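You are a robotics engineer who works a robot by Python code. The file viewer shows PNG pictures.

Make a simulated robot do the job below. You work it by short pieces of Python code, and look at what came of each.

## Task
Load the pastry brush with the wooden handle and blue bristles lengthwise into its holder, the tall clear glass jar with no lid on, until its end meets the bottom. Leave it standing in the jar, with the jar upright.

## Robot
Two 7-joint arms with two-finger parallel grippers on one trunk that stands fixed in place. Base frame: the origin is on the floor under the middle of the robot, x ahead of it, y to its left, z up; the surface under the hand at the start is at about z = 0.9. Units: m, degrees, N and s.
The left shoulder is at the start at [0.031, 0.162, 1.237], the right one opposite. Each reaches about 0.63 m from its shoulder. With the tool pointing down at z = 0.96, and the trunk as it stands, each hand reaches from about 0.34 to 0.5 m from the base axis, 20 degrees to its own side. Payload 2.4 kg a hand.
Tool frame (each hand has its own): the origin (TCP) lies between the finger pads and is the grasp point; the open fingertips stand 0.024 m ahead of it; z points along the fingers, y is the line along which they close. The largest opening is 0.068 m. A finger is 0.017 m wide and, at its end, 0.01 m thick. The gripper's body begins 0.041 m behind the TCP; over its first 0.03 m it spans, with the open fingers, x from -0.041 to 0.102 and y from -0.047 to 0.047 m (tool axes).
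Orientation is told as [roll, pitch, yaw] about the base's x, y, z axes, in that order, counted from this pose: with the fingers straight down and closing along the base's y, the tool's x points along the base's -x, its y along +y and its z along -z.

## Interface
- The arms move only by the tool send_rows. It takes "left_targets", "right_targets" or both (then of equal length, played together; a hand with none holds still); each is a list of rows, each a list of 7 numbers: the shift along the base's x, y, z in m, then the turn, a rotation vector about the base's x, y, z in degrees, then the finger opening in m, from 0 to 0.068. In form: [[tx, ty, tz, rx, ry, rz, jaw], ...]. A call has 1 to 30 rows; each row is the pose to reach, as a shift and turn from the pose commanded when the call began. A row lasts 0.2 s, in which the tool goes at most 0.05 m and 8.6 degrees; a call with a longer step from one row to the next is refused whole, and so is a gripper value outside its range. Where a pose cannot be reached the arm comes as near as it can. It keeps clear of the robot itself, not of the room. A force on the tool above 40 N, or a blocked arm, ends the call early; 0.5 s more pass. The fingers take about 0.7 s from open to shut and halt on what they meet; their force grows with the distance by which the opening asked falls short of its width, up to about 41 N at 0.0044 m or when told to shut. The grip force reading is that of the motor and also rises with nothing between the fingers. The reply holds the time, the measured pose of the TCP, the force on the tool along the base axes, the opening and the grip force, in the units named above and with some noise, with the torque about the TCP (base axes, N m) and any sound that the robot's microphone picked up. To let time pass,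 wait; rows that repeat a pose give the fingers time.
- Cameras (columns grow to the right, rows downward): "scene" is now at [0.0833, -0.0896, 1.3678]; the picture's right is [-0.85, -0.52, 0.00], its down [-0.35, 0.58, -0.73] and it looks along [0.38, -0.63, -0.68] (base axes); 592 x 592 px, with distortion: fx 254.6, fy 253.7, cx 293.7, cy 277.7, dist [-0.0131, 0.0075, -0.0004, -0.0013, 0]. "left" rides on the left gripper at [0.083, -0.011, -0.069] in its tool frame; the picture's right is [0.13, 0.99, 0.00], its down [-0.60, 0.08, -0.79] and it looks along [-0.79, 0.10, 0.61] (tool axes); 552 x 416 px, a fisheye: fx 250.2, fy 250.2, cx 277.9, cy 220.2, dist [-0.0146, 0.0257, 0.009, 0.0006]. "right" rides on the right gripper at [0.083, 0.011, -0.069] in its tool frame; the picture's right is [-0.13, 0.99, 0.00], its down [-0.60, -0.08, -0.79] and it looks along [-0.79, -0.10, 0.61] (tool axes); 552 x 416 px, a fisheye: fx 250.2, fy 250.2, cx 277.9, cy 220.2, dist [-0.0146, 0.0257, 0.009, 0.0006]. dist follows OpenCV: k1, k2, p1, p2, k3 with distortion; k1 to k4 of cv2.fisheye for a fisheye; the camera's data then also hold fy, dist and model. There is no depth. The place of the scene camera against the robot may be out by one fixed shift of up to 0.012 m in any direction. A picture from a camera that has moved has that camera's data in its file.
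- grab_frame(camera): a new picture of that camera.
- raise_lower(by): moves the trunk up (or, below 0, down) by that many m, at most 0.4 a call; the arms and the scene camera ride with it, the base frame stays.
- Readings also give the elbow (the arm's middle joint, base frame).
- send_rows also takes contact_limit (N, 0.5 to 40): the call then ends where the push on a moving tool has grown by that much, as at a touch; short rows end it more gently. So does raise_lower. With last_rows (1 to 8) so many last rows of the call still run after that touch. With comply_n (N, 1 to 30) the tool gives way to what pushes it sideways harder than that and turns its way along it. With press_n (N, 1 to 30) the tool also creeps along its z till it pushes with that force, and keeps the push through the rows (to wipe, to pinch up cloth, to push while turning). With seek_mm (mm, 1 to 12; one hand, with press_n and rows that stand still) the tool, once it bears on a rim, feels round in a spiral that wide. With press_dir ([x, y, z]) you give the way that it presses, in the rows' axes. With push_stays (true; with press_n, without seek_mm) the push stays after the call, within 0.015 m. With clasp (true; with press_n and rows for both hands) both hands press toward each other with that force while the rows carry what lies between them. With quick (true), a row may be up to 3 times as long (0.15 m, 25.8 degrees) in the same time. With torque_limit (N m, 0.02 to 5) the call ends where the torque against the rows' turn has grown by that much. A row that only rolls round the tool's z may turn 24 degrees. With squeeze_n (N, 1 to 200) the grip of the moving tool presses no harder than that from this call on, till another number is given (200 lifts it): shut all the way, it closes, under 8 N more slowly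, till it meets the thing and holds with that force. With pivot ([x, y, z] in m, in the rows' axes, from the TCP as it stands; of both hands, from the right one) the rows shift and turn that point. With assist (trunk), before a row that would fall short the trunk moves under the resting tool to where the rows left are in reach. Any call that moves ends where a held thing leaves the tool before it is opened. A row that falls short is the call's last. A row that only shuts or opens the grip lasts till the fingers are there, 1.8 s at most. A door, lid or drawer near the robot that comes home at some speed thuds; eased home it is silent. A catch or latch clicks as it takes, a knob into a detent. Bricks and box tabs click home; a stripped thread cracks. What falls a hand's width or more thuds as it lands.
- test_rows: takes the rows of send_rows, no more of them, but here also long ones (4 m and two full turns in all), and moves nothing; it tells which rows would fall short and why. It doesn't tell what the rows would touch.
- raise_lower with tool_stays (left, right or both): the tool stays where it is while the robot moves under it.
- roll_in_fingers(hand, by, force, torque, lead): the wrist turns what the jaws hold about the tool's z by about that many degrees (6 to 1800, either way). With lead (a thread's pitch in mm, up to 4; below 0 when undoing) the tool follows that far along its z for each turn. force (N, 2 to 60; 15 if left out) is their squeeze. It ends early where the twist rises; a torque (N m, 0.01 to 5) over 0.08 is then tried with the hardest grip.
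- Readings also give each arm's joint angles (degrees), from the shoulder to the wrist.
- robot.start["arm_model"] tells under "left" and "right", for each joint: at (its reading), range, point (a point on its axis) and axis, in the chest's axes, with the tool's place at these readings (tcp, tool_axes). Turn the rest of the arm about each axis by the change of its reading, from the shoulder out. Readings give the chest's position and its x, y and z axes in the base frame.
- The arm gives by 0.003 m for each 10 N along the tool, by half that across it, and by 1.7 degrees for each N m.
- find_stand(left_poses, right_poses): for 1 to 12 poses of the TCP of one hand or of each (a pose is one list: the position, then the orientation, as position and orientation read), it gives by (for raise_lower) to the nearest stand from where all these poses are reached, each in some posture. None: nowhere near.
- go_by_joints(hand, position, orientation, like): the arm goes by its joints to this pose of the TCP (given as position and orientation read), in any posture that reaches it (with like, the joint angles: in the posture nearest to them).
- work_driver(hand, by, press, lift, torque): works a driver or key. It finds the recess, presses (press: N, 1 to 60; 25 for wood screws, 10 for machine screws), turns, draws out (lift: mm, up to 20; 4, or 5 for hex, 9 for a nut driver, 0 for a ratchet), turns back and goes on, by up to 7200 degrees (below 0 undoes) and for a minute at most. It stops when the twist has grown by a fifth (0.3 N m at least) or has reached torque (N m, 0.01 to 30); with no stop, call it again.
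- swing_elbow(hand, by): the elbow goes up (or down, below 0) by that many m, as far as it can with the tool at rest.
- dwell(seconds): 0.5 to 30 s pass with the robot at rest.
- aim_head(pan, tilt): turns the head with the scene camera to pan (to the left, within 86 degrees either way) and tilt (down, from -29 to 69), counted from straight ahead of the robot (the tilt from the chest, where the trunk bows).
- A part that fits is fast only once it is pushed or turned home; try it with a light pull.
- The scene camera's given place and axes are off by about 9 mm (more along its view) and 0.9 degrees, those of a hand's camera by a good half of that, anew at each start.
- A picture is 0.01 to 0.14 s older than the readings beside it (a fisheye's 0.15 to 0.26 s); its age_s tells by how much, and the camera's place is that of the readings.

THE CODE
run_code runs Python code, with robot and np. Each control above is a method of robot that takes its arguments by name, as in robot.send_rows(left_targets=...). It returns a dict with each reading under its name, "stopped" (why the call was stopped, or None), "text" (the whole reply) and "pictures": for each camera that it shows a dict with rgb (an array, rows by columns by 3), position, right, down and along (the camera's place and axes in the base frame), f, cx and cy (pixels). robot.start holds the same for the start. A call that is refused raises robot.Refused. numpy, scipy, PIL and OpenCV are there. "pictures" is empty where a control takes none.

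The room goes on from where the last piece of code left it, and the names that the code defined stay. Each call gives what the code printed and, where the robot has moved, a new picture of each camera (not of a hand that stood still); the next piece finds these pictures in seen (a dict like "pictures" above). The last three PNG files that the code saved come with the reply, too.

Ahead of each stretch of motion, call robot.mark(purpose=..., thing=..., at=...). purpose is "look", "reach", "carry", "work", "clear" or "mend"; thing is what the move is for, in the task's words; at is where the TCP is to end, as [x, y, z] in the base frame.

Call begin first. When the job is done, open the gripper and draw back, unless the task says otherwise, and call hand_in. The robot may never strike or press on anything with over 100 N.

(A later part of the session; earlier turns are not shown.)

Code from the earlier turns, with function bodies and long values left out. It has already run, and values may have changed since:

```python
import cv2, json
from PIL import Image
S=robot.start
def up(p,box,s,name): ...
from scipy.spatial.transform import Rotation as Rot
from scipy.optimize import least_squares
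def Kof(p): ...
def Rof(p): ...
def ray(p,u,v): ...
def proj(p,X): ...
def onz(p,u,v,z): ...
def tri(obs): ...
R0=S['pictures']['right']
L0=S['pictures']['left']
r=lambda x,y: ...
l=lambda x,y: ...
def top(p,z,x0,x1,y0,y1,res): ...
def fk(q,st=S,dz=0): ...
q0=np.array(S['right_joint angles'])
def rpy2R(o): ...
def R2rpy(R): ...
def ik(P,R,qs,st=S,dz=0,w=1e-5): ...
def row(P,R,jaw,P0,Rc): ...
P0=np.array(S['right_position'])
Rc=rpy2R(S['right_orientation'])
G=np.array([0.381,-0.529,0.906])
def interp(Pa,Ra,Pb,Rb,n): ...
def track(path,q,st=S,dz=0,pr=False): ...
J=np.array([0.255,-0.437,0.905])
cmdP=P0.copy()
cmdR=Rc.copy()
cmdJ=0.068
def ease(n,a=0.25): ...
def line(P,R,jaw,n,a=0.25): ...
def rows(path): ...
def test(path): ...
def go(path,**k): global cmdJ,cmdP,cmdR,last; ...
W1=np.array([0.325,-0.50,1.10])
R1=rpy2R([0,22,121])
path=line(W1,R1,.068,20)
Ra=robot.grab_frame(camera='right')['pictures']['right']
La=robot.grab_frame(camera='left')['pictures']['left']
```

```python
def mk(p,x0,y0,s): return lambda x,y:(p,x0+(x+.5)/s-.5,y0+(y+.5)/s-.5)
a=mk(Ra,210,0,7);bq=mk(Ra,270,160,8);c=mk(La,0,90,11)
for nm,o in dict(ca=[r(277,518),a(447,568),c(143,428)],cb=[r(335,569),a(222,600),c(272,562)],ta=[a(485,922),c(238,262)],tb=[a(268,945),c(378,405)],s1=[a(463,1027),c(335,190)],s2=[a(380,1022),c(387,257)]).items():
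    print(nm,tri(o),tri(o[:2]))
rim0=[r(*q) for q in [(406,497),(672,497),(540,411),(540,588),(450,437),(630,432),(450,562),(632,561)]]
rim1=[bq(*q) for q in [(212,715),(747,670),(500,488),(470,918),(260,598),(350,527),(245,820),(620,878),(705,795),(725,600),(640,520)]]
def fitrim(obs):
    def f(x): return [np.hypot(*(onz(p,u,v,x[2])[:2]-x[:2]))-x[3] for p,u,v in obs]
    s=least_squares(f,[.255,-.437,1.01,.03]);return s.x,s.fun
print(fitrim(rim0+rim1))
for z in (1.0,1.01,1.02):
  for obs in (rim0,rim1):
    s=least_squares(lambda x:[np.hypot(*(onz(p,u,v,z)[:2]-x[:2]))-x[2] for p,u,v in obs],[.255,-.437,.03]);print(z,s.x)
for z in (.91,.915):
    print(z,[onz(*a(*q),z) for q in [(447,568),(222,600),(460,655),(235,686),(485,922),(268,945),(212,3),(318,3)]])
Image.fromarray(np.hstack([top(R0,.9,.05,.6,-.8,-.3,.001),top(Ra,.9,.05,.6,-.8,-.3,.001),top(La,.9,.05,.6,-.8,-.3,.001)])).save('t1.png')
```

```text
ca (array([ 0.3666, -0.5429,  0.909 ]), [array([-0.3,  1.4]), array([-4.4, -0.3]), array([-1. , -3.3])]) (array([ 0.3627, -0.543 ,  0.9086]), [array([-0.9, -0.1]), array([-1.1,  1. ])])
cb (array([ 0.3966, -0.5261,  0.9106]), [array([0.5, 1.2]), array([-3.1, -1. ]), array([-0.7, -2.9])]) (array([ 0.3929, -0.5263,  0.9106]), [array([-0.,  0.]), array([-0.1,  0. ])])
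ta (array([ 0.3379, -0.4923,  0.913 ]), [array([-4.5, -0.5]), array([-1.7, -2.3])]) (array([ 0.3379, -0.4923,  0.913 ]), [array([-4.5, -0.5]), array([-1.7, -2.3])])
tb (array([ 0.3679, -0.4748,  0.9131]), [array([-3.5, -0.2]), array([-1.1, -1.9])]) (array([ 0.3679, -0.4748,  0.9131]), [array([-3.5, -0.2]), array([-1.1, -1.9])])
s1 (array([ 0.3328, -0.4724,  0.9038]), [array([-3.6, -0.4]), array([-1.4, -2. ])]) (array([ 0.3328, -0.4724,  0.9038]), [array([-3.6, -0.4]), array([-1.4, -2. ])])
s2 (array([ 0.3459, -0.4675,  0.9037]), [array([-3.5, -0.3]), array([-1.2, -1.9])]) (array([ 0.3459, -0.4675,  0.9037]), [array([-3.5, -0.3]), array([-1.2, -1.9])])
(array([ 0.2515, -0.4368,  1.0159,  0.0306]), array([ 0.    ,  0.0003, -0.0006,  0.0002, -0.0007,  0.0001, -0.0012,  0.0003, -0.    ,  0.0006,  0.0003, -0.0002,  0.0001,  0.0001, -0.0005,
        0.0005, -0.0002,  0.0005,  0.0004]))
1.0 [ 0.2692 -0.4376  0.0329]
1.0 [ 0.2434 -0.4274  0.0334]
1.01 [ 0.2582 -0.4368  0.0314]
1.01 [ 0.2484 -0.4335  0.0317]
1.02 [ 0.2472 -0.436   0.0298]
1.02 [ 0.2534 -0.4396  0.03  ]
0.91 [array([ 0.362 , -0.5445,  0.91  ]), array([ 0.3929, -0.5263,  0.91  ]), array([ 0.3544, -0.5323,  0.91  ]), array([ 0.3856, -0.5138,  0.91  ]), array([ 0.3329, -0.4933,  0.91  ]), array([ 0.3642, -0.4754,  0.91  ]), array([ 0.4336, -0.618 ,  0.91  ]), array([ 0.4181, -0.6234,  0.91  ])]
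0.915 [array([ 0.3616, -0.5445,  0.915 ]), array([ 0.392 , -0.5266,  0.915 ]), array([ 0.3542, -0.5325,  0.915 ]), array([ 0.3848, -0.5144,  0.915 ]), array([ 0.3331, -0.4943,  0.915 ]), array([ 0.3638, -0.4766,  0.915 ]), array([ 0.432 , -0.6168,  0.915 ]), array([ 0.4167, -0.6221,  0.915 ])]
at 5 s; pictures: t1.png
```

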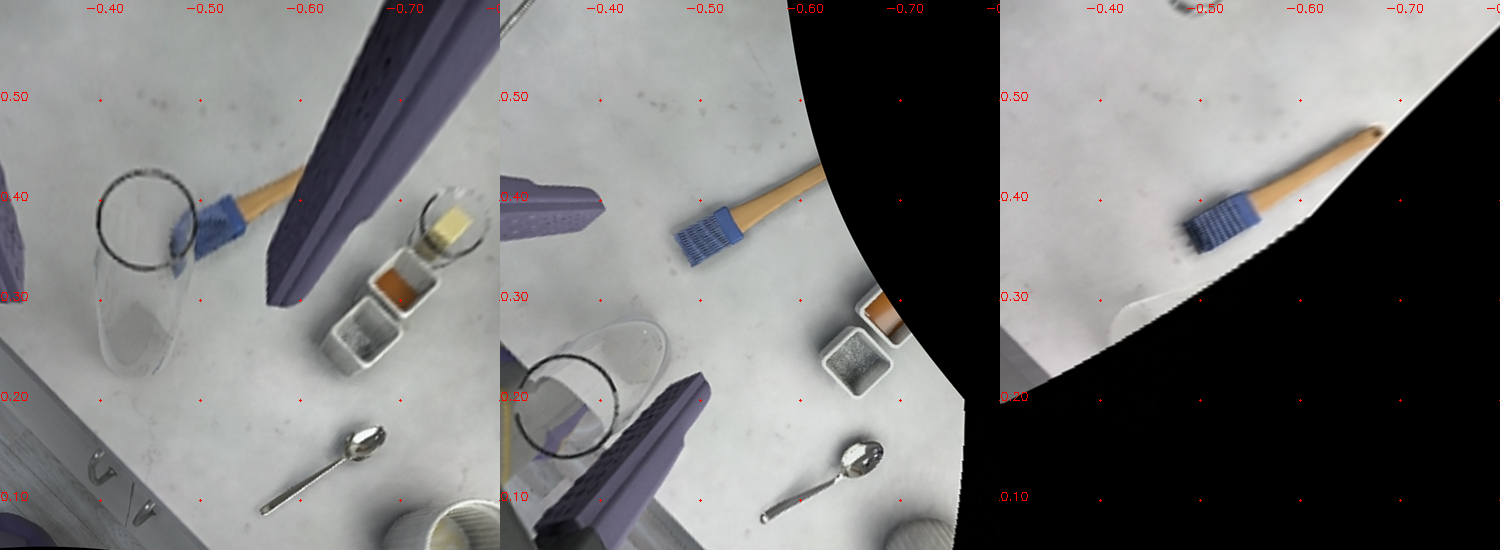

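```python
stA=last
az=-60.4;al=27
b=np.array([np.cos(np.radians(az)),np.sin(np.radians(az)),0]);n=np.cross([0,0,1],b)
Rg=rpy2R([0,al,az+180]);G=np.array([0.374,-0.529,0.908]);Pg=G-Rg[:,2]*0.019
W2=Pg+[0,0,.05]-b*0.01
path=line(W2,Rg,.06,8)
print(Pg,W2)
if test(path+[(Pg,Rg,.06)]):
    robot.mark(purpose='reach',thing='pastry brush',at=[float(x) for x in Pg])
    stB=go(path)
    Rb=robot.grab_frame(camera='right')['pictures']['right']
    def draw(p,pts,box,s,name,lines=[]):
        im=np.array(Image.fromarray(p['rgb']).crop(box).resize(((box[2]-box[0])*s,(box[3]-box[1])*s),Image.BICUBIC))
        f=lambda X:np.round((proj(p,np.array(X))+.5-box[:2])*s-.5).astype(np.int32)
        if len(pts):
            for q in f(pts): cv2.circle(im,(int(q[0]),int(q[1])),2,(255,0,0),-1)
        for L in lines: cv2.polylines(im,[f(L)],False,(0,255,0),1)
        Image.fromarray(im).save(name)
    def pose(st): return np.array(st['right_position']),rpy2R(st['right_orientation'])
    P,R=pose(stB);w=stB['right_opening']/2
    draw(Rb,[P+R@[x,y,z] for x in (-.0085,.0085) for y in (-w,w) for z in (0,.024)]+[G],(130,0,450,300),4,'a.png')
```

```text
[ 0.3697 -0.5215  0.9249] [ 0.3648 -0.5128  0.9749]
every row is in reach
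clock: 6.9
right_position: [0.3646, -0.5095, 0.9744]
right_orientation: [-0.3, 26.8, 119.6]
right_ft_force: [0.2, 0.6, -0.4]
right_torque: [-0.01, 0.06, 0.02]
right_opening: 0.0611
right_grip_force: 0.1
right_joint angles: [88.5, 15.7, 115.6, 63.1, 94.8, 41.4, -25.2]
right_elbow: [0.2527, -0.25, 1.2092]
right joints allow a turn about the tool's z of: [190.0, -150.0]
trunk travel left (down, up): [-0.451, 0.399]
chest position: [0.0175, -0.0033, 1.2387]
chest axes: [[0.9988, 0.0001, -0.0489], [0.0, 1.0, 0.0023], [0.0489, -0.0023, 0.9988]]
head pan, tilt: [-58.6, 42.5]
at 7 s; pictures: scene, right, a.png
```

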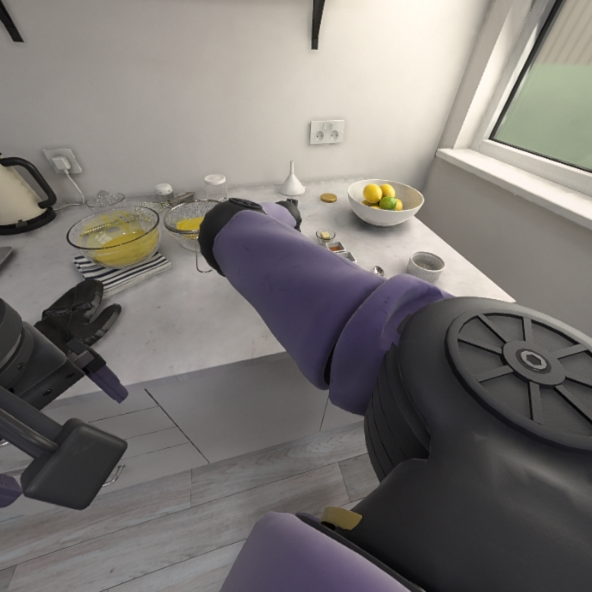

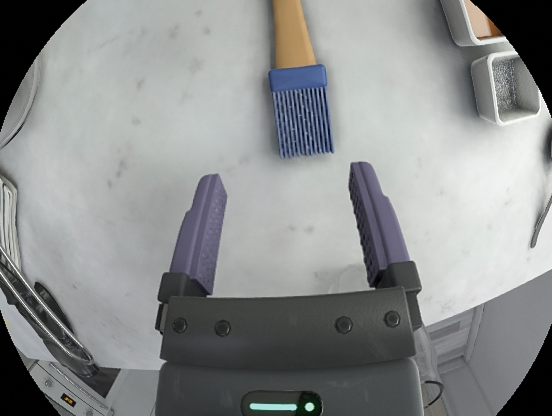

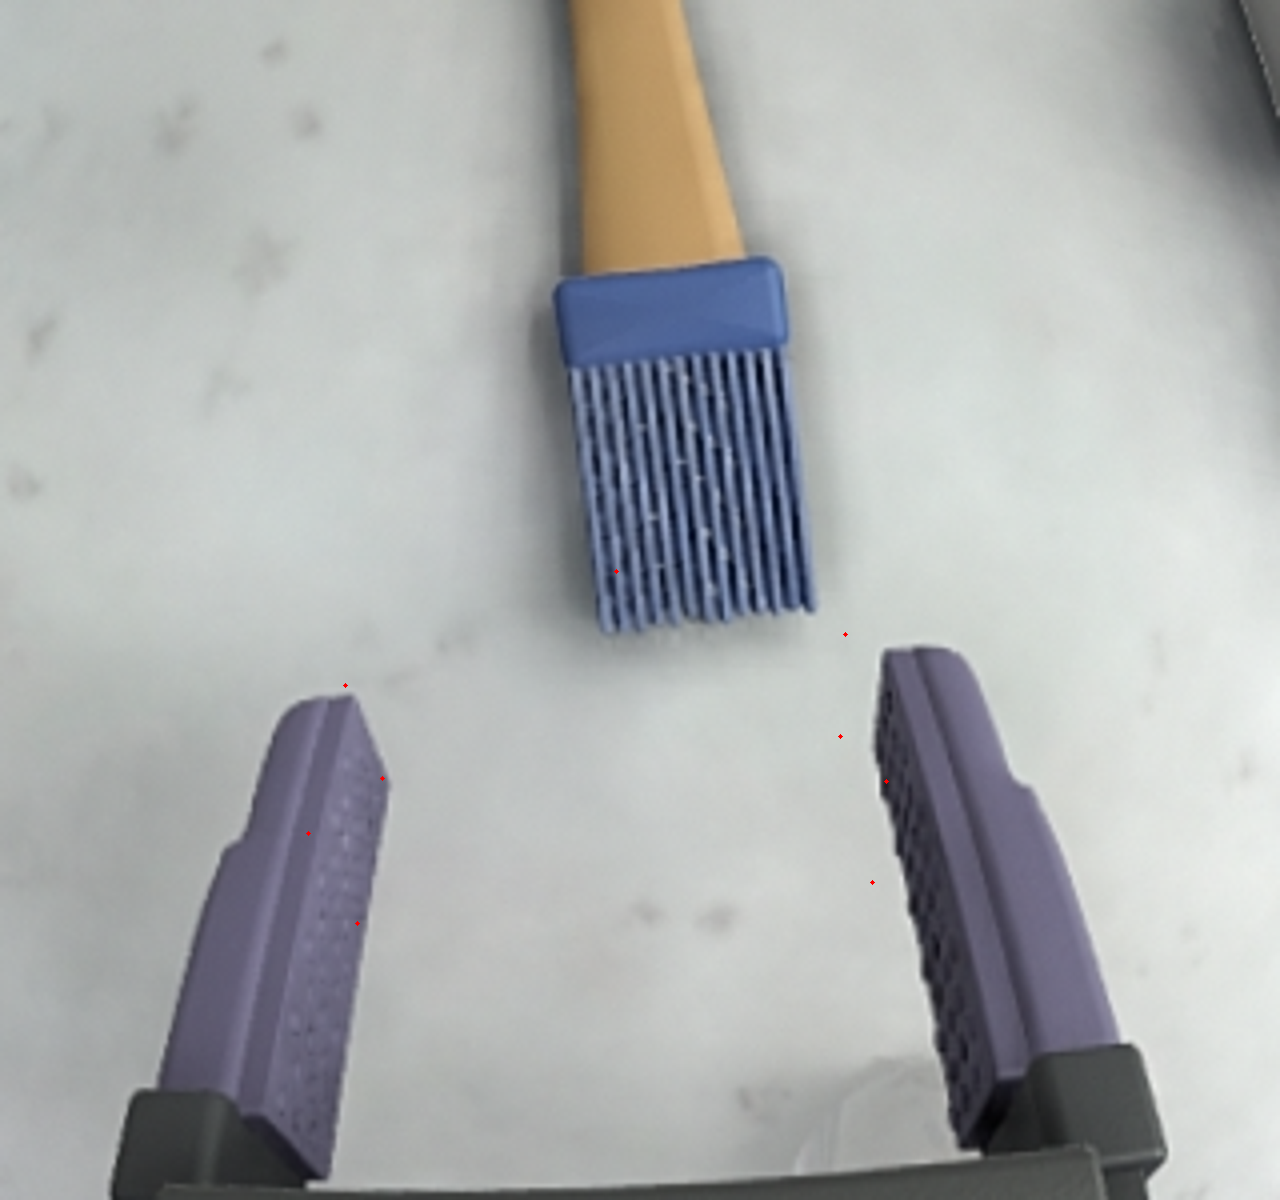

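```python
Lb=robot.grab_frame(camera='left')['pictures']['left']
Rb2=robot.grab_frame(camera='right')['pictures']['right']
Image.fromarray(np.vstack([np.hstack([top(Ra,.9,.15,.6,-.8,-.3,.001),top(Rb,.9,.15,.6,-.8,-.3,.001),top(Rb2,.9,.15,.6,-.8,-.3,.001)]),np.hstack([top(L0,.9,.15,.6,-.8,-.3,.001),top(La,.9,.15,.6,-.8,-.3,.001),top(Lb,.9,.15,.6,-.8,-.3,.001)])])).save('t1.png')
up(Lb,(0,50,90,200),7,'c.png')
d=mk(Rb,130,0,4)
for z in (.91,.915):
    print(z,[onz(*d(*q),z) for q in [(778,256),(554,280),(790,345),(565,368),(817,610),(600,632),(571,2),(682,2)]])
print(tri([d(717,915),a(463,1027)]),tri([d(648,912),a(380,1022)]),tri([d(308,123),a(20,178)]))
```

```text
0.91 [array([ 0.3716, -0.5874,  0.91  ]), array([ 0.4018, -0.5695,  0.91  ]), array([ 0.364 , -0.5748,  0.91  ]), array([ 0.3946, -0.5568,  0.91  ]), array([ 0.3415, -0.5372,  0.91  ]), array([ 0.3724, -0.5187,  0.91  ]), array([ 0.4182, -0.615 ,  0.91  ]), array([ 0.4022, -0.6216,  0.91  ])]
0.915 [array([ 0.3717, -0.5864,  0.915 ]), array([ 0.4011, -0.569 ,  0.915 ]), array([ 0.3644, -0.5741,  0.915 ]), array([ 0.394 , -0.5567,  0.915 ]), array([ 0.3426, -0.5377,  0.915 ]), array([ 0.3726, -0.5198,  0.915 ]), array([ 0.4169, -0.6131,  0.915 ]), array([ 0.4014, -0.6195,  0.915 ])]
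(array([ 0.328 , -0.4716,  0.8934]), [array([-0.5,  0.3]), array([ 0.3, -0.2])]) (array([ 0.3415, -0.467 ,  0.8952]), [array([-0.8,  0.3]), array([ 0.5, -0.2])]) (array([ 0.4499, -0.5813,  0.9124]), [array([-0.8,  0.4]), array([ 0.4, -0.2])])
at 7 s; pictures: t1.png, c.png
```

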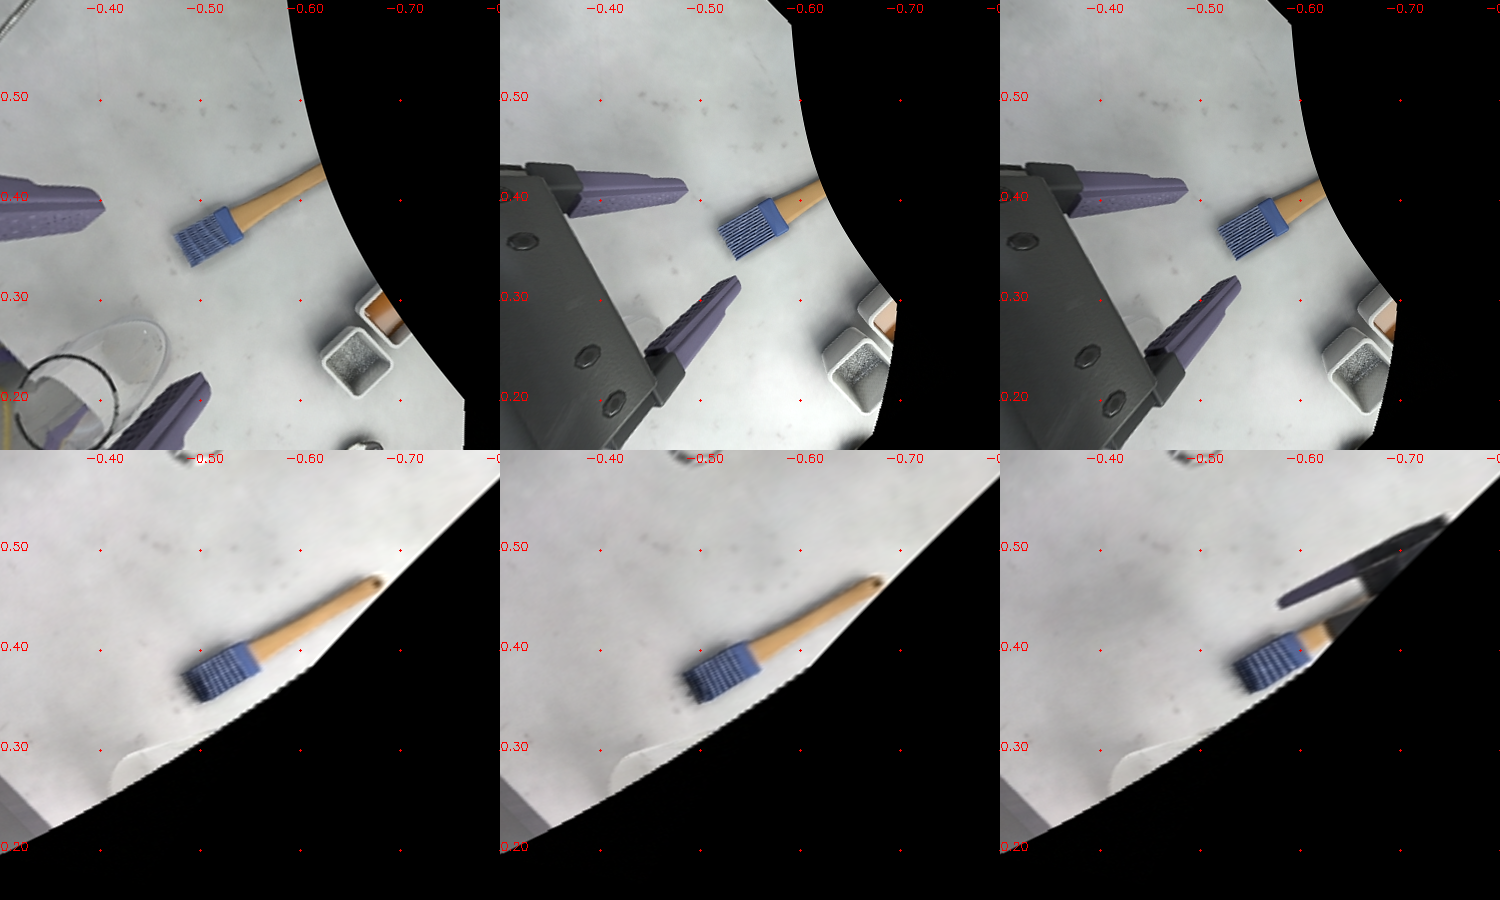

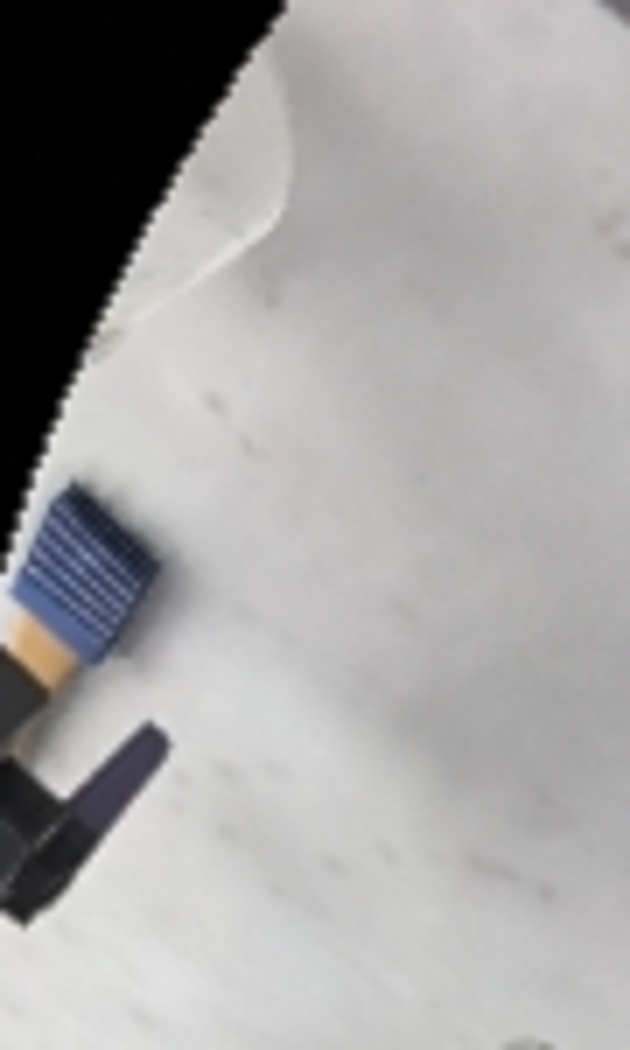

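```python
from scipy.ndimage import gaussian_filter
def patch(p,X,h,res=.0005):
    g=np.arange(-h,h+1)*res;A,B=np.meshgrid(X[0]+g,X[1]+g,indexing='ij')
    uv=proj(p,np.stack([A.ravel(),B.ravel(),np.full(A.size,.9)],1)).astype(np.float32)
    im=cv2.remap(p['rgb'].astype(np.float32).mean(2),uv[:,0].reshape(A.shape),uv[:,1].reshape(A.shape),cv2.INTER_CUBIC)
    return im
def bp(im): return gaussian_filter(im,3)-gaussian_filter(im,12)
def matches(p1,p2):
    out=[]
    for x in np.arange(.1,.6,.015):
        for y in np.arange(-.7,-.25,.015):
            A=patch(p1,(x,y),50);B=patch(p2,(x,y),50)
            if A.min()<.72*np.median(A) or B.min()<.72*np.median(B) or np.median(A)<130 or np.median(B)<130: continue
            T=bp(A)[20:-20,20:-20]
            if T[15:-15,15:-15].min()>-5: continue
            m=cv2.matchTemplate(bp(B),T,cv2.TM_CCOEFF_NORMED);i,j=np.unravel_index(m.argmax(),m.shape)
            if m.max()>.8 and 0<i<40 and 0<j<40:
                dd=np.array([i-20,j-20])*.0005
                out.append((proj(p1,[x,y,.9])[0],proj(p2,[x+dd[0],y+dd[1],.9])[0]));print(round(x,3),round(y,3),dd,round(float(m.max()),2))
    return out
M={}
for nm,(p1,p2) in dict(a0=(Ra,R0),ab=(Ra,Rb),b0=(Rb,R0)).items():
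    print(nm);M[nm]=matches(p1,p2)
for p,st in((R0,S),(Ra,stA),(Rb,stB),(Rb2,stB)):
    P,R=pose(st);print(R.T@(p['position']-P),Rot.from_matrix(R.T@Rof(p)).as_rotvec())
G=np.array([0.383,-0.572,0.908])
for al in (28,31,34,37,40):
  for dz in (0,-.04,-.08,-.12):
    Rg=rpy2R([0,al,az+180]);Pg=G-Rg[:,2]*0.019
    q,e=ik(Pg,Rg,np.array(stB['right_joint angles']),stB,dz);pts=fk(q,stB,dz)[2]
    rim=np.array([[.2515+.033*np.cos(t),-.4368+.033*np.sin(t),1.016] for t in np.linspace(0,6.28,40)])
    seg=lambda A,B:min(np.linalg.norm(rim-(A+(B-A)*s),axis=1).min() for s in np.linspace(0,1,30))
    print(al,dz,np.round(q),round(e,4),'hand',round(seg(Pg,pts[5]),3),'fore',round(seg(pts[3],pts[5]),3))
```

```text
a0
0.16 -0.58 [0.005  0.0005] 0.88
0.16 -0.55 [0.005 0.   ] 0.86
0.175 -0.595 [0.0045 0.001 ] 0.87
0.175 -0.58 [0.005  0.0005] 0.91
0.175 -0.55 [0.005  0.0005] 0.89
0.235 -0.55 [0.004 0.   ] 0.97
0.25 -0.55 [0.004 0.   ] 0.97
0.445 -0.55 [0.0015 0.0005] 0.94
0.445 -0.535 [0.001 0.   ] 0.92
0.46 -0.565 [0.001  0.0005] 0.92
0.46 -0.55 [0.001 0.   ] 0.94
0.46 -0.535 [0.001 0.   ] 0.91
0.475 -0.565 [0.0005 0.001 ] 0.9
0.49 -0.535 [ 0.     -0.0005] 0.95
0.49 -0.52 [ 0.     -0.0005] 0.94
0.49 -0.505 [0.001 0.   ] 0.95
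0.49 -0.46 [ 0.0015 -0.0005] 0.96
0.49 -0.445 [ 0.0015 -0.0005] 0.94
0.505 -0.46 [ 0.0015 -0.0005] 0.96
0.505 -0.445 [ 0.0015 -0.0005] 0.94
0.505 -0.43 [0.001 0.   ] 0.94
0.55 -0.55 [-0.001  0.   ] 0.82
ab
0.16 -0.58 [ 0.0005 -0.001 ] 0.9
0.16 -0.55 [ 0.     -0.0015] 0.9
0.175 -0.595 [ 0.    -0.001] 0.88
0.175 -0.58 [ 0.0005 -0.001 ] 0.92
0.175 -0.55 [ 0.    -0.001] 0.88
0.235 -0.55 [ 0.0005 -0.0015] 0.98
0.25 -0.55 [ 0.0005 -0.0015] 0.97
0.445 -0.55 [ 0.0005 -0.0015] 0.98
0.445 -0.535 [ 0.0005 -0.0015] 0.96
0.46 -0.565 [ 0.0005 -0.0015] 0.99
0.46 -0.55 [ 0.0005 -0.0015] 0.99
0.46 -0.535 [ 0.001  -0.0015] 0.97
0.475 -0.565 [ 0.0005 -0.0015] 0.99
0.475 -0.31 [ 0.0005 -0.003 ] 0.92
0.49 -0.535 [ 0.0005 -0.0015] 0.99
0.49 -0.52 [ 0.0005 -0.0015] 0.98
0.49 -0.505 [ 0.0005 -0.0015] 0.98
0.49 -0.46 [ 0.0005 -0.002 ] 0.98
0.49 -0.445 [ 0.0005 -0.002 ] 0.96
0.505 -0.565 [ 0.0005 -0.0015] 0.98
0.505 -0.46 [ 0.0005 -0.002 ] 0.98
0.505 -0.445 [ 0.0005 -0.0015] 0.97
0.505 -0.43 [ 0.0005 -0.0015] 0.95
0.535 -0.55 [ 0.0005 -0.0015] 0.94
0.55 -0.55 [ 0.0005 -0.0015] 0.97
b0
0.16 -0.58 [0.0045 0.0015] 0.9
0.16 -0.55 [0.005  0.0015] 0.86
0.175 -0.595 [0.0045 0.002 ] 0.88
0.175 -0.58 [0.0045 0.0015] 0.89
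0.175 -0.55 [0.005  0.0015] 0.88
0.235 -0.55 [0.0035 0.0015] 0.97
0.25 -0.55 [0.0035 0.0015] 0.95
0.445 -0.55 [0.0005 0.0015] 0.96
0.445 -0.535 [0.    0.002] 0.93
0.46 -0.565 [0.0005 0.002 ] 0.93
0.46 -0.55 [0.0005 0.0015] 0.95
0.46 -0.535 [0.    0.002] 0.94
0.475 -0.565 [-0.0005  0.0025] 0.9
0.49 -0.535 [-0.001  0.001] 0.94
0.49 -0.505 [0.     0.0015] 0.95
0.49 -0.475 [0.0005 0.0015] 0.95
0.49 -0.46 [0.001  0.0015] 0.96
0.49 -0.445 [0.001  0.0015] 0.94
0.505 -0.535 [-0.0005  0.001 ] 0.94
0.505 -0.46 [0.001  0.0015] 0.96
0.505 -0.445 [0.001  0.0015] 0.94
0.505 -0.43 [0.0005 0.0015] 0.89
0.55 -0.55 [-0.0015  0.0015] 0.83
[ 0.0835  0.0118 -0.0684] [-0.6757 -0.7739  1.5701]
[ 0.0822  0.0103 -0.0699] [-0.6805 -0.7744  1.5646]
[ 0.0836  0.0103 -0.0682] [-0.6784 -0.7728  1.5704]
[ 0.0836  0.0103 -0.0682] [-0.6784 -0.7728  1.5704]
28 0 [ 68.  38. 121.  13.  76.  38.   8.] 0.0179 hand 0.076 fore 0.074
28 -0.04 [ 73.  39. 108.  13.  85.  45.   8.] 0.007 hand 0.084 fore 0.072
28 -0.08 [ 81.  37. 105.  21.  84.  50.   3.] 0.0 hand 0.09 fore 0.07
28 -0.12 [ 89.  32. 104.  33.  84.  53.  -5.] 0.0 hand 0.09 fore 0.067
31 0 [ 66.  38. 117.  13.  80.  35.   9.] 0.0129 hand 0.072 fore 0.069
31 -0.04 [ 72.  39. 106.  13.  86.  43.   9.] 0.0014 hand 0.081 fore 0.068
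31 -0.08 [ 83.  30. 108.  35.  87.  45.  -7.] 0.0 hand 0.082 fore 0.068
31 -0.12 [ 90.  28. 105.  42.  86.  49. -11.] 0.0 hand 0.082 fore 0.065
34 0 [ 65.  37. 113.  13.  84.  33.  10.] 0.0081 hand 0.068 fore 0.063
34 -0.04 [ 75.  31. 111.  29.  90.  37.  -4.] 0.0 hand 0.074 fore 0.064
34 -0.08 [ 84.  27. 110.  42.  90.  40. -13.] 0.0 hand 0.074 fore 0.064
34 -0.12 [ 91.  24. 107.  48.  89.  44. -16.] 0.0 hand 0.074 fore 0.062
37 0 [ 64.  36. 110.  13.  87.  30.  11.] 0.0037 hand 0.063 fore 0.057
37 -0.04 [ 77.  28. 114.  37.  93.  33. -11.] 0.0 hand 0.066 fore 0.059
37 -0.08 [ 85.  24. 112.  48.  94.  36. -19.] 0.0 hand 0.066 fore 0.058
37 -0.12 [ 92.  22. 108.  53.  92.  40. -21.] 0.0 hand 0.066 fore 0.057
40 0 [ 64.  33. 110.  18.  89.  27.   8.] 0.0001 hand 0.057 fore 0.051
40 -0.04 [ 78.  25. 116.  42.  98.  28. -18.] 0.0 hand 0.057 fore 0.053
40 -0.08 [ 86.  22. 114.  52.  99.  32. -25.] 0.0 hand 0.057 fore 0.052
40 -0.12 [ 92.  20. 110.  58.  97.  36. -27.] 0.0 hand 0.057 fore 0.051
at 7 s; pictures: none, as the robot has not moved
```

```python
RTC=Rot.from_rotvec([-0.678,-0.7737,1.568]).as_matrix();PTC=np.array([.083,.011,-.069])
def cal(p,x):
    Rt=Rof(p)@RTC.T;q=dict(p);q['position']=p['position']+Rt@x[:3]
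    Rn=Rt@Rot.from_rotvec(x[3:6]).as_matrix()@RTC;q['right'],q['down'],q['along']=Rn.T;return q
def toolof(p):
    Rt=Rof(p)@RTC.T;return p['position']-Rt@PTC,Rt
prs=dict(a0=(Ra,R0),ab=(Ra,Rb),b0=(Rb,R0))
fing=[(d(353,695),1,-1),(d(390,783),-1,-1),(d(884,651),1,1),(d(874,748),-1,1)]
def f(x,usef=True):
    o=[]
    for nm,(p1,p2) in prs.items():
        c1,c2=cal(p1,x),cal(p2,x)
        for u1,u2 in M[nm]: o+=list((onz(c1,*u1,x[6])-onz(c2,*u2,x[6]))[:2]/.002)
    o+=list(x[:3]/.003)+list(x[3:6]/.006)
    if usef:
        P,R=toolof(Rb);cb=cal(Rb,x)
        for (p,u,v),sx,sy in fing: o+=list((proj(cb,P+R@[sx*x[7],sy*x[8],.024])[0]-[u,v])/1.)
    o+=[(x[7]-.008)/.001,(x[8]-.0306)/.0005]
    return o
for usef in (False,True):
    s=least_squares(f,[0,0,0,0,0,0,.9,.008,.0306],args=(usef,),x_scale=.001);print(s.x,s.cost,np.sqrt(np.diag(np.linalg.inv(s.jac.T@s.jac))))
XC=s.x
cc=lambda o:(cal(o[0],XC),o[1],o[2])
print(fitrim([cc(o) for o in rim0+rim1])[0])
print(tri([cc(r(277,518)),cc(a(447,568))]),tri([cc(r(335,569)),cc(a(222,600))]))
for z in (.908,.912,.916):
    A=np.array([onz(*cc(a(*q)),z) for q in [(447,568),(222,600),(460,655),(235,686),(485,922),(268,945),(212,3),(318,3)]])
    B=np.array([onz(*cc(d(*q)),z) for q in [(780,256),(554,280),(790,345),(563,368),(817,610),(600,632),(571,2),(682,2)]])
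    for Q in (A,B):
        v=Q[6:].mean(0)-Q[4:6].mean(0)
        print(z,Q[:4].mean(0),'w',np.linalg.norm(Q[0]-Q[1]).round(4),'len',np.linalg.norm(Q[:2].mean(0)-Q[4:6].mean(0)).round(4),np.degrees(np.arctan2(v[1],v[0])))
for z in (.908,.911,.914): print(z,onz(*c(30,812),z),onz(*c(207,495),z))
```

```text
[ 0.0035  0.0022 -0.0076 -0.0005 -0.0047  0.0098  0.9095  0.008   0.0306] 20.109286706588236 [0.0011 0.0011 0.0024 0.0022 0.0015 0.0045 0.0026 0.001  0.0005]
[ 0.0011 -0.0037  0.0034 -0.0025 -0.0046 -0.0046  0.8986  0.0081  0.0316] 49.06806208610131 [0.0009 0.0004 0.0008 0.002  0.0014 0.0027 0.0009 0.0003 0.0003]
[ 0.2532 -0.4373  1.0124  0.0308]
(array([ 0.365 , -0.5436,  0.9056]), [array([-0.2, -0. ]), array([-0.2,  0.2])]) (array([ 0.395 , -0.5267,  0.9079]), [array([0.6, 0.2]), array([ 0.7, -0.7])])
0.908 [ 0.3763 -0.5287  0.908 ] w 0.0358 len 0.0585 -60.29683008453033
0.908 [ 0.3865 -0.5721  0.908 ] w 0.0353 len 0.0584 -59.30297126590524
0.912 [ 0.3759 -0.529   0.912 ] w 0.0353 len 0.0577 -60.296830084530285
0.912 [ 0.3864 -0.5716  0.912 ] w 0.0344 len 0.057 -59.30297126590523
0.916 [ 0.3754 -0.5292  0.916 ] w 0.0348 len 0.0568 -60.29683008453033
0.916 [ 0.3863 -0.5712  0.916 ] w 0.0336 len 0.0555 -59.30297126590524
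0.908 [ 0.4637 -0.6654  0.908 ] [ 0.3898 -0.5403  0.908 ]
0.911 [ 0.4612 -0.6596  0.911 ] [ 0.3879 -0.5357  0.911 ]
0.914 [ 0.4586 -0.6538  0.914 ] [ 0.386  -0.5311  0.914 ]
at 7 s; pictures: none, as the robot has not moved
```

```python
az=-59.8;al=29
b=np.array([np.cos(np.radians(az)),np.sin(np.radians(az)),0]);n=np.cross([0,0,1],b)
Rg=rpy2R([0,al,az+180]);G=np.array([0.386,-0.572,0.906]);Pg=G-b*0.0075;Pg[2]=0.9275
robot.mark(purpose='reach',thing='pastry brush',at=[float(x) for x in Pg])
st=robot.raise_lower(by=-0.09,tool_stays='right');print(st['text'])
cmdP,cmdR=pose(st)
Rc1=robot.grab_frame(camera='right')['pictures']['right']
def blue(p):
    im=top(cal(p,XC),.91,.28,.48,-.68,-.45,.001).astype(int);m=(im[...,2]-im[...,1]>18)&(im[...,1]-im[...,0]>5)
    i,j=np.nonzero(m);return np.array([.48-i.mean()*.001,-.45-j.mean()*.001]),m.sum()
print(blue(Rb),blue(Rc1))
path=[]
for s in ease(7,.2):
    C=Pg+[0,0,.03]-b*.01
    P=(1-s)**2*cmdP+2*s*(1-s)*C+s*s*Pg
    path.append((P,Rot.from_rotvec(Rot.from_matrix(Rg@cmdR.T).as_rotvec()*s).as_matrix()@cmdR,.06-.006*s))
if test(path) and np.linalg.norm(blue(Rb)[0]-blue(Rc1)[0])<.005:
    stC=go(path,contact_limit=5)
```

```text
clock: 9.1
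left_position: [0.2743, -0.0466, 1.0633]
left_orientation: [0.1, 0.2, -0.1]
left_ft_force: [0.5, 0.4, 0.3]
left_torque: [-0.02, -0.03, 0.01]
left_opening: 0.068
left_grip_force: 0.1
left_joint angles: [89.3, 4.0, -64.8, 105.9, 91.4, -115.4, 101.1]
left_elbow: [0.2788, 0.1574, 1.1354]
right_position: [0.3646, -0.5097, 0.9758]
right_orientation: [-0.4, 26.7, 119.5]
right_ft_force: [-0.1, 0.5, -0.7]
right_torque: [0.02, -0.02, -0.03]
right_opening: 0.0611
right_grip_force: 0.0
right_joint angles: [104.7, 11.4, 107.1, 74.7, 88.4, 50.3, -28.5]
right_elbow: [0.2656, -0.2344, 1.181]
trunk travel left (down, up): [-0.361, 0.489]
chest position: [0.0237, -0.0011, 1.1472]
chest axes: [[0.9963, 0.0002, -0.0859], [0.0, 1.0, 0.0022], [0.0859, -0.0022, 0.9963]]
head pan, tilt: [-58.6, 42.5]
(array([ 0.3756, -0.5533]), np.int64(1959)) (array([ 0.3781, -0.5723]), np.int64(1990))
every row is in reach
at 9 s; pictures: scene, left
```

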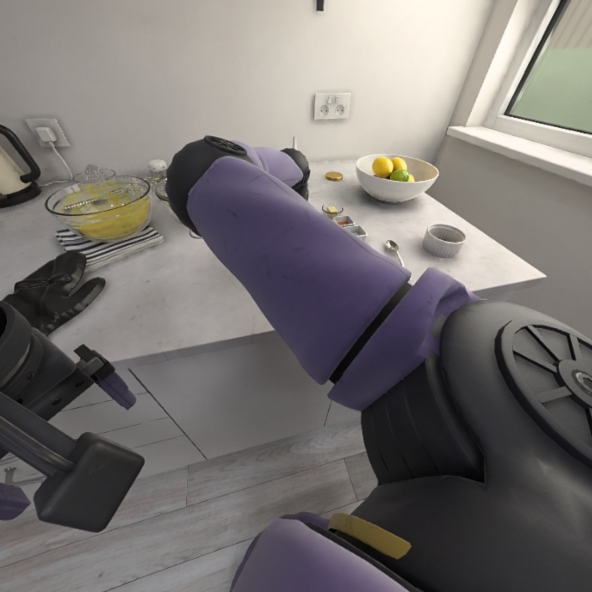

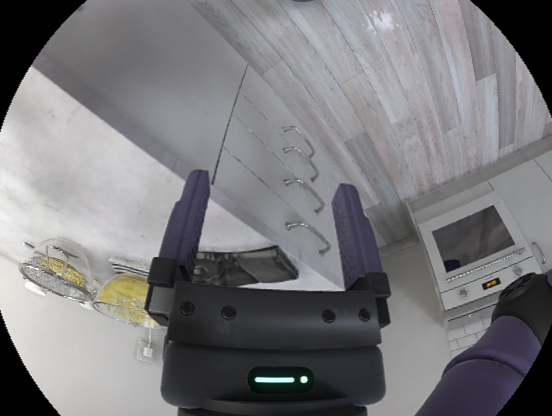

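```python
import time
for i in range(3):
    g=robot.grab_frame(camera='right');Rd=g['pictures']['right'];print(g.get('clock'),blue(Rd));time.sleep(.8)
up(Rd,(130,0,450,300),4,'a.png')
Image.fromarray(np.hstack([top(cal(p,XC),.9,.15,.6,-.8,-.3,.001) for p in (Rb,Rc1,Rd)])).save('t1.png')
```

```text
None (array([ 0.378 , -0.5723]), np.int64(1962))
None (array([ 0.3779, -0.5724]), np.int64(1872))
None (array([ 0.3781, -0.5723]), np.int64(1978))
at 9 s; pictures: a.png, t1.png
```

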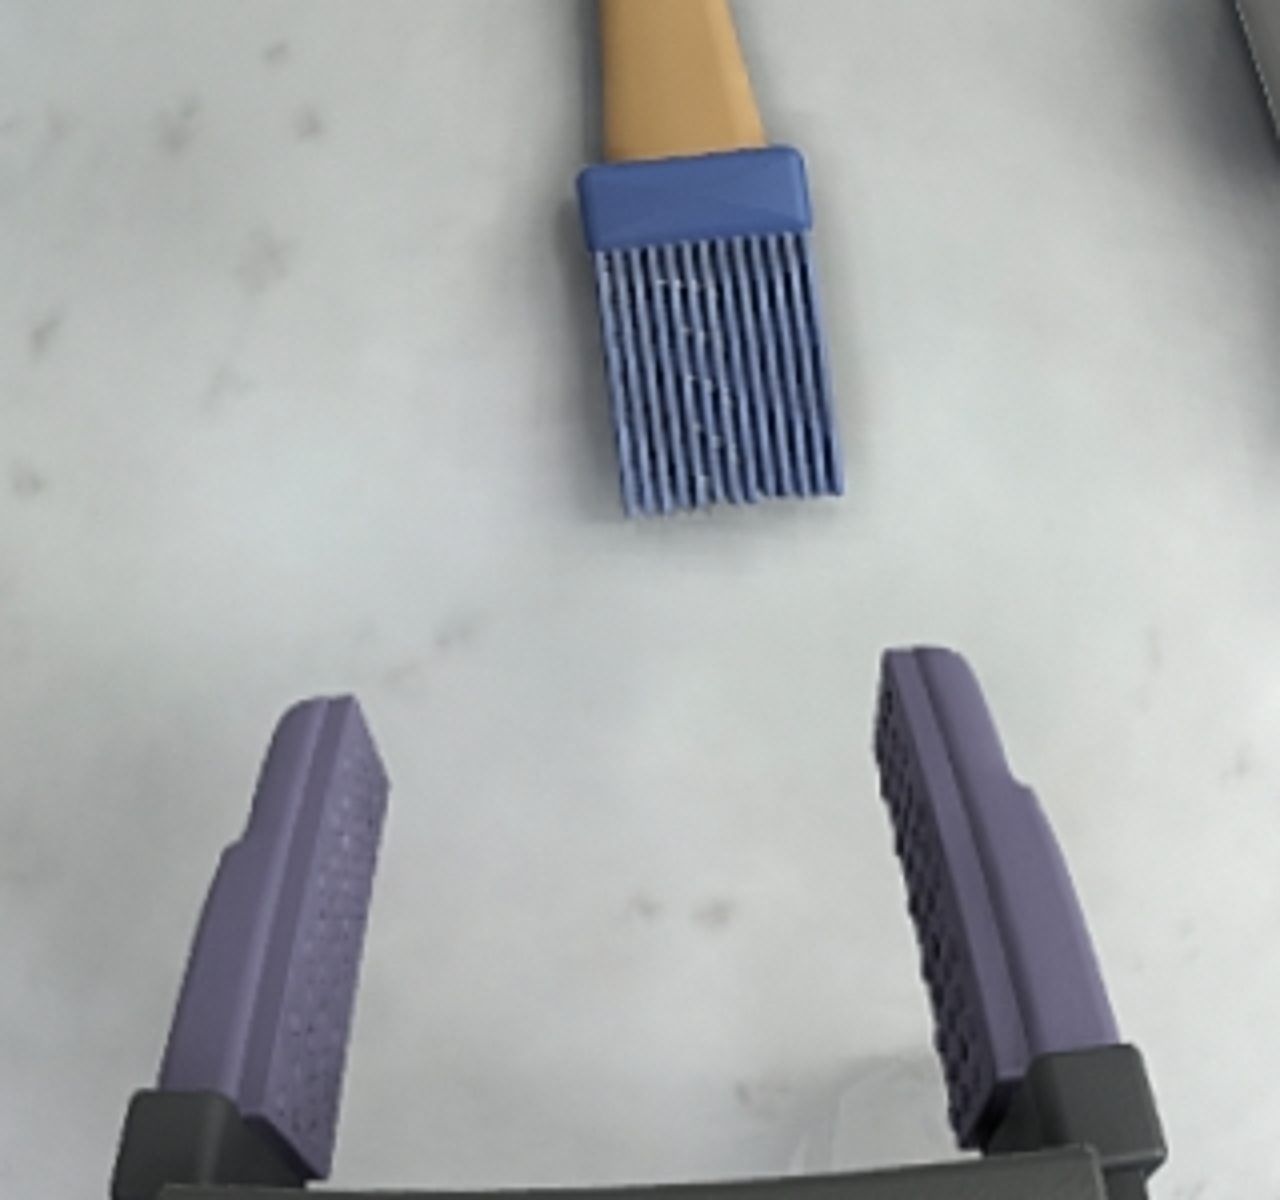

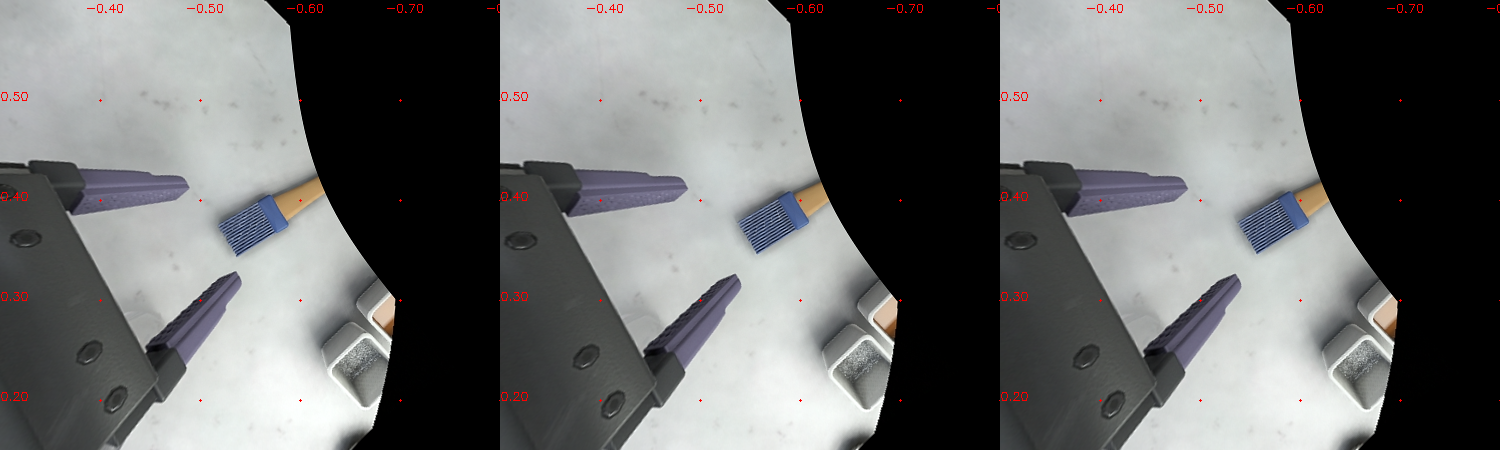

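```python
st=robot.dwell(seconds=0.5)
Re=robot.grab_frame(camera='right')['pictures']['right'];print(st['clock'],blue(Re))
e=mk(Rd,130,0,4)
Q=np.array([onz(*cc(e(*q)),.91) for q in [(802,144),(576,167),(814,229),(587,252),(843,493),(624,517),(603,2),(727,2)]])
v=Q[6:].mean(0)-Q[4:6].mean(0);print(Q[:4].mean(0),np.degrees(np.arctan2(v[1],v[0])))
G=Q[:4].mean(0);G[2]=.906
for al in (29,31,33,35,37):
    Rg=rpy2R([0,al,az+180]);ar=np.radians(al);Pg=G-b*(0.024*np.sin(ar)-.0085*np.cos(ar)+.004);Pg[2]=0.902+.024*np.cos(ar)+.0085*np.sin(ar)
    q,er=ik(Pg,Rg,np.array(st['right_joint angles']),st);pts=fk(q,st)[2]
    print(al,Pg,np.round(q),round(er,4),'hand',round(seg(Pg,pts[5]),3),'fore',round(seg(pts[3],pts[5]),3));test([(Pg,Rg,.055)])
print(fk(np.array(st['right_joint angles']),st)[0],st['right_position'])
```

```text
9.6 (array([ 0.378 , -0.5725]), np.int64(1959))
[ 0.3894 -0.5911  0.91  ] -59.13349608728632
29 [ 0.3853 -0.5841  0.9271] [ 83.  42. 105.  13.  83.  50.   5.] 0.0088 hand 0.095 fore 0.068
right hand would fall short: row 1 (row 1: the arm is stretched; short by 0.006 m and 0.0 degrees; the last pose is in reach with the trunk moved by -0.05 m; with assist the robot looks for a place from which the rows are in reach)
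31 [ 0.3848 -0.5833  0.9269] [ 83.  42. 104.  13.  84.  48.   5.] 0.0044 hand 0.094 fore 0.066
every row is in reach
33 [ 0.3844 -0.5825  0.9268] [ 82.  41. 104.  15.  84.  47.   4.] 0.0002 hand 0.092 fore 0.063
every row is in reach
35 [ 0.384  -0.5818  0.9265] [ 85.  34. 107.  29.  87.  42.  -6.] 0.0 hand 0.086 fore 0.063
every row is in reach
37 [ 0.3835 -0.5811  0.9263] [ 86.  31. 109.  36.  90.  39. -12.] 0.0 hand 0.08 fore 0.06
every row is in reach
[ 0.3579 -0.5068  0.9782] [0.3646, -0.5098, 0.9755]
at 10 s; pictures: scene
```

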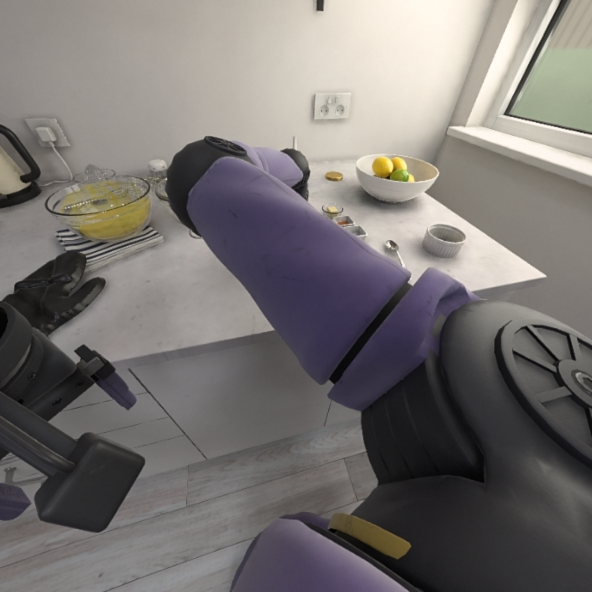

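```python
az=-59.5;al=34;ar=np.radians(al)
b=np.array([np.cos(np.radians(az)),np.sin(np.radians(az)),0]);n=np.cross([0,0,1],b)
Rg=rpy2R([0,al,az+180]);Pg=G-b*(0.024*np.sin(ar)-.0085*np.cos(ar)+.003);Pg[2]=0.9265
W3=Pg+[0,0,.02]-b*.006
cmdP,cmdR=pose(st)
path=line(W3,Rg,.055,6)
if test(path):
    robot.mark(purpose='reach',thing='pastry brush',at=[float(x) for x in Pg])
    stC=go(path)
    Rf=robot.grab_frame(camera='right')['pictures']['right'];print(W3,blue(Rf))
    box=[G+b*s1+n*s2+[0,0,.004] for s1,s2 in ((.0075,.018),(.0075,-.018),(-.0075,-.018),(-.0075,.018),(.0075,.018))]
    draw(cal(Rf,XC),[G],(130,20,450,320),4,'a.png',[box])
    pts=fk(np.array(stC['right_joint angles']),stC)[2];print(seg(pts[3],pts[5]))
```

```text
every row is in reach
clock: 11.8
right_position: [0.3801, -0.5794, 0.9463]
right_orientation: [0.6, 34.0, 120.7]
right_ft_force: [-0.1, 0.2, 0.1]
right_torque: [0.01, -0.02, -0.01]
right_opening: 0.055
right_grip_force: 0.1
right_joint angles: [92.8, 28.1, 107.6, 45.5, 89.5, 43.8, -18.4]
right_elbow: [0.2391, -0.2975, 1.1318]
right joints allow a turn about the tool's z of: [190.0, -150.0]
trunk travel left (down, up): [-0.361, 0.489]
chest position: [0.0259, -0.0027, 1.1475]
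chest axes: [[0.9963, 0.0002, -0.0859], [0.0, 1.0, 0.0028], [0.0859, -0.0028, 0.9963]]
head pan, tilt: [-58.6, 42.5]
[ 0.3816 -0.5779  0.9465] (array([ 0.3784, -0.5704]), np.int64(1894))
0.08481722173031239
at 12 s; pictures: scene, right, a.png
```

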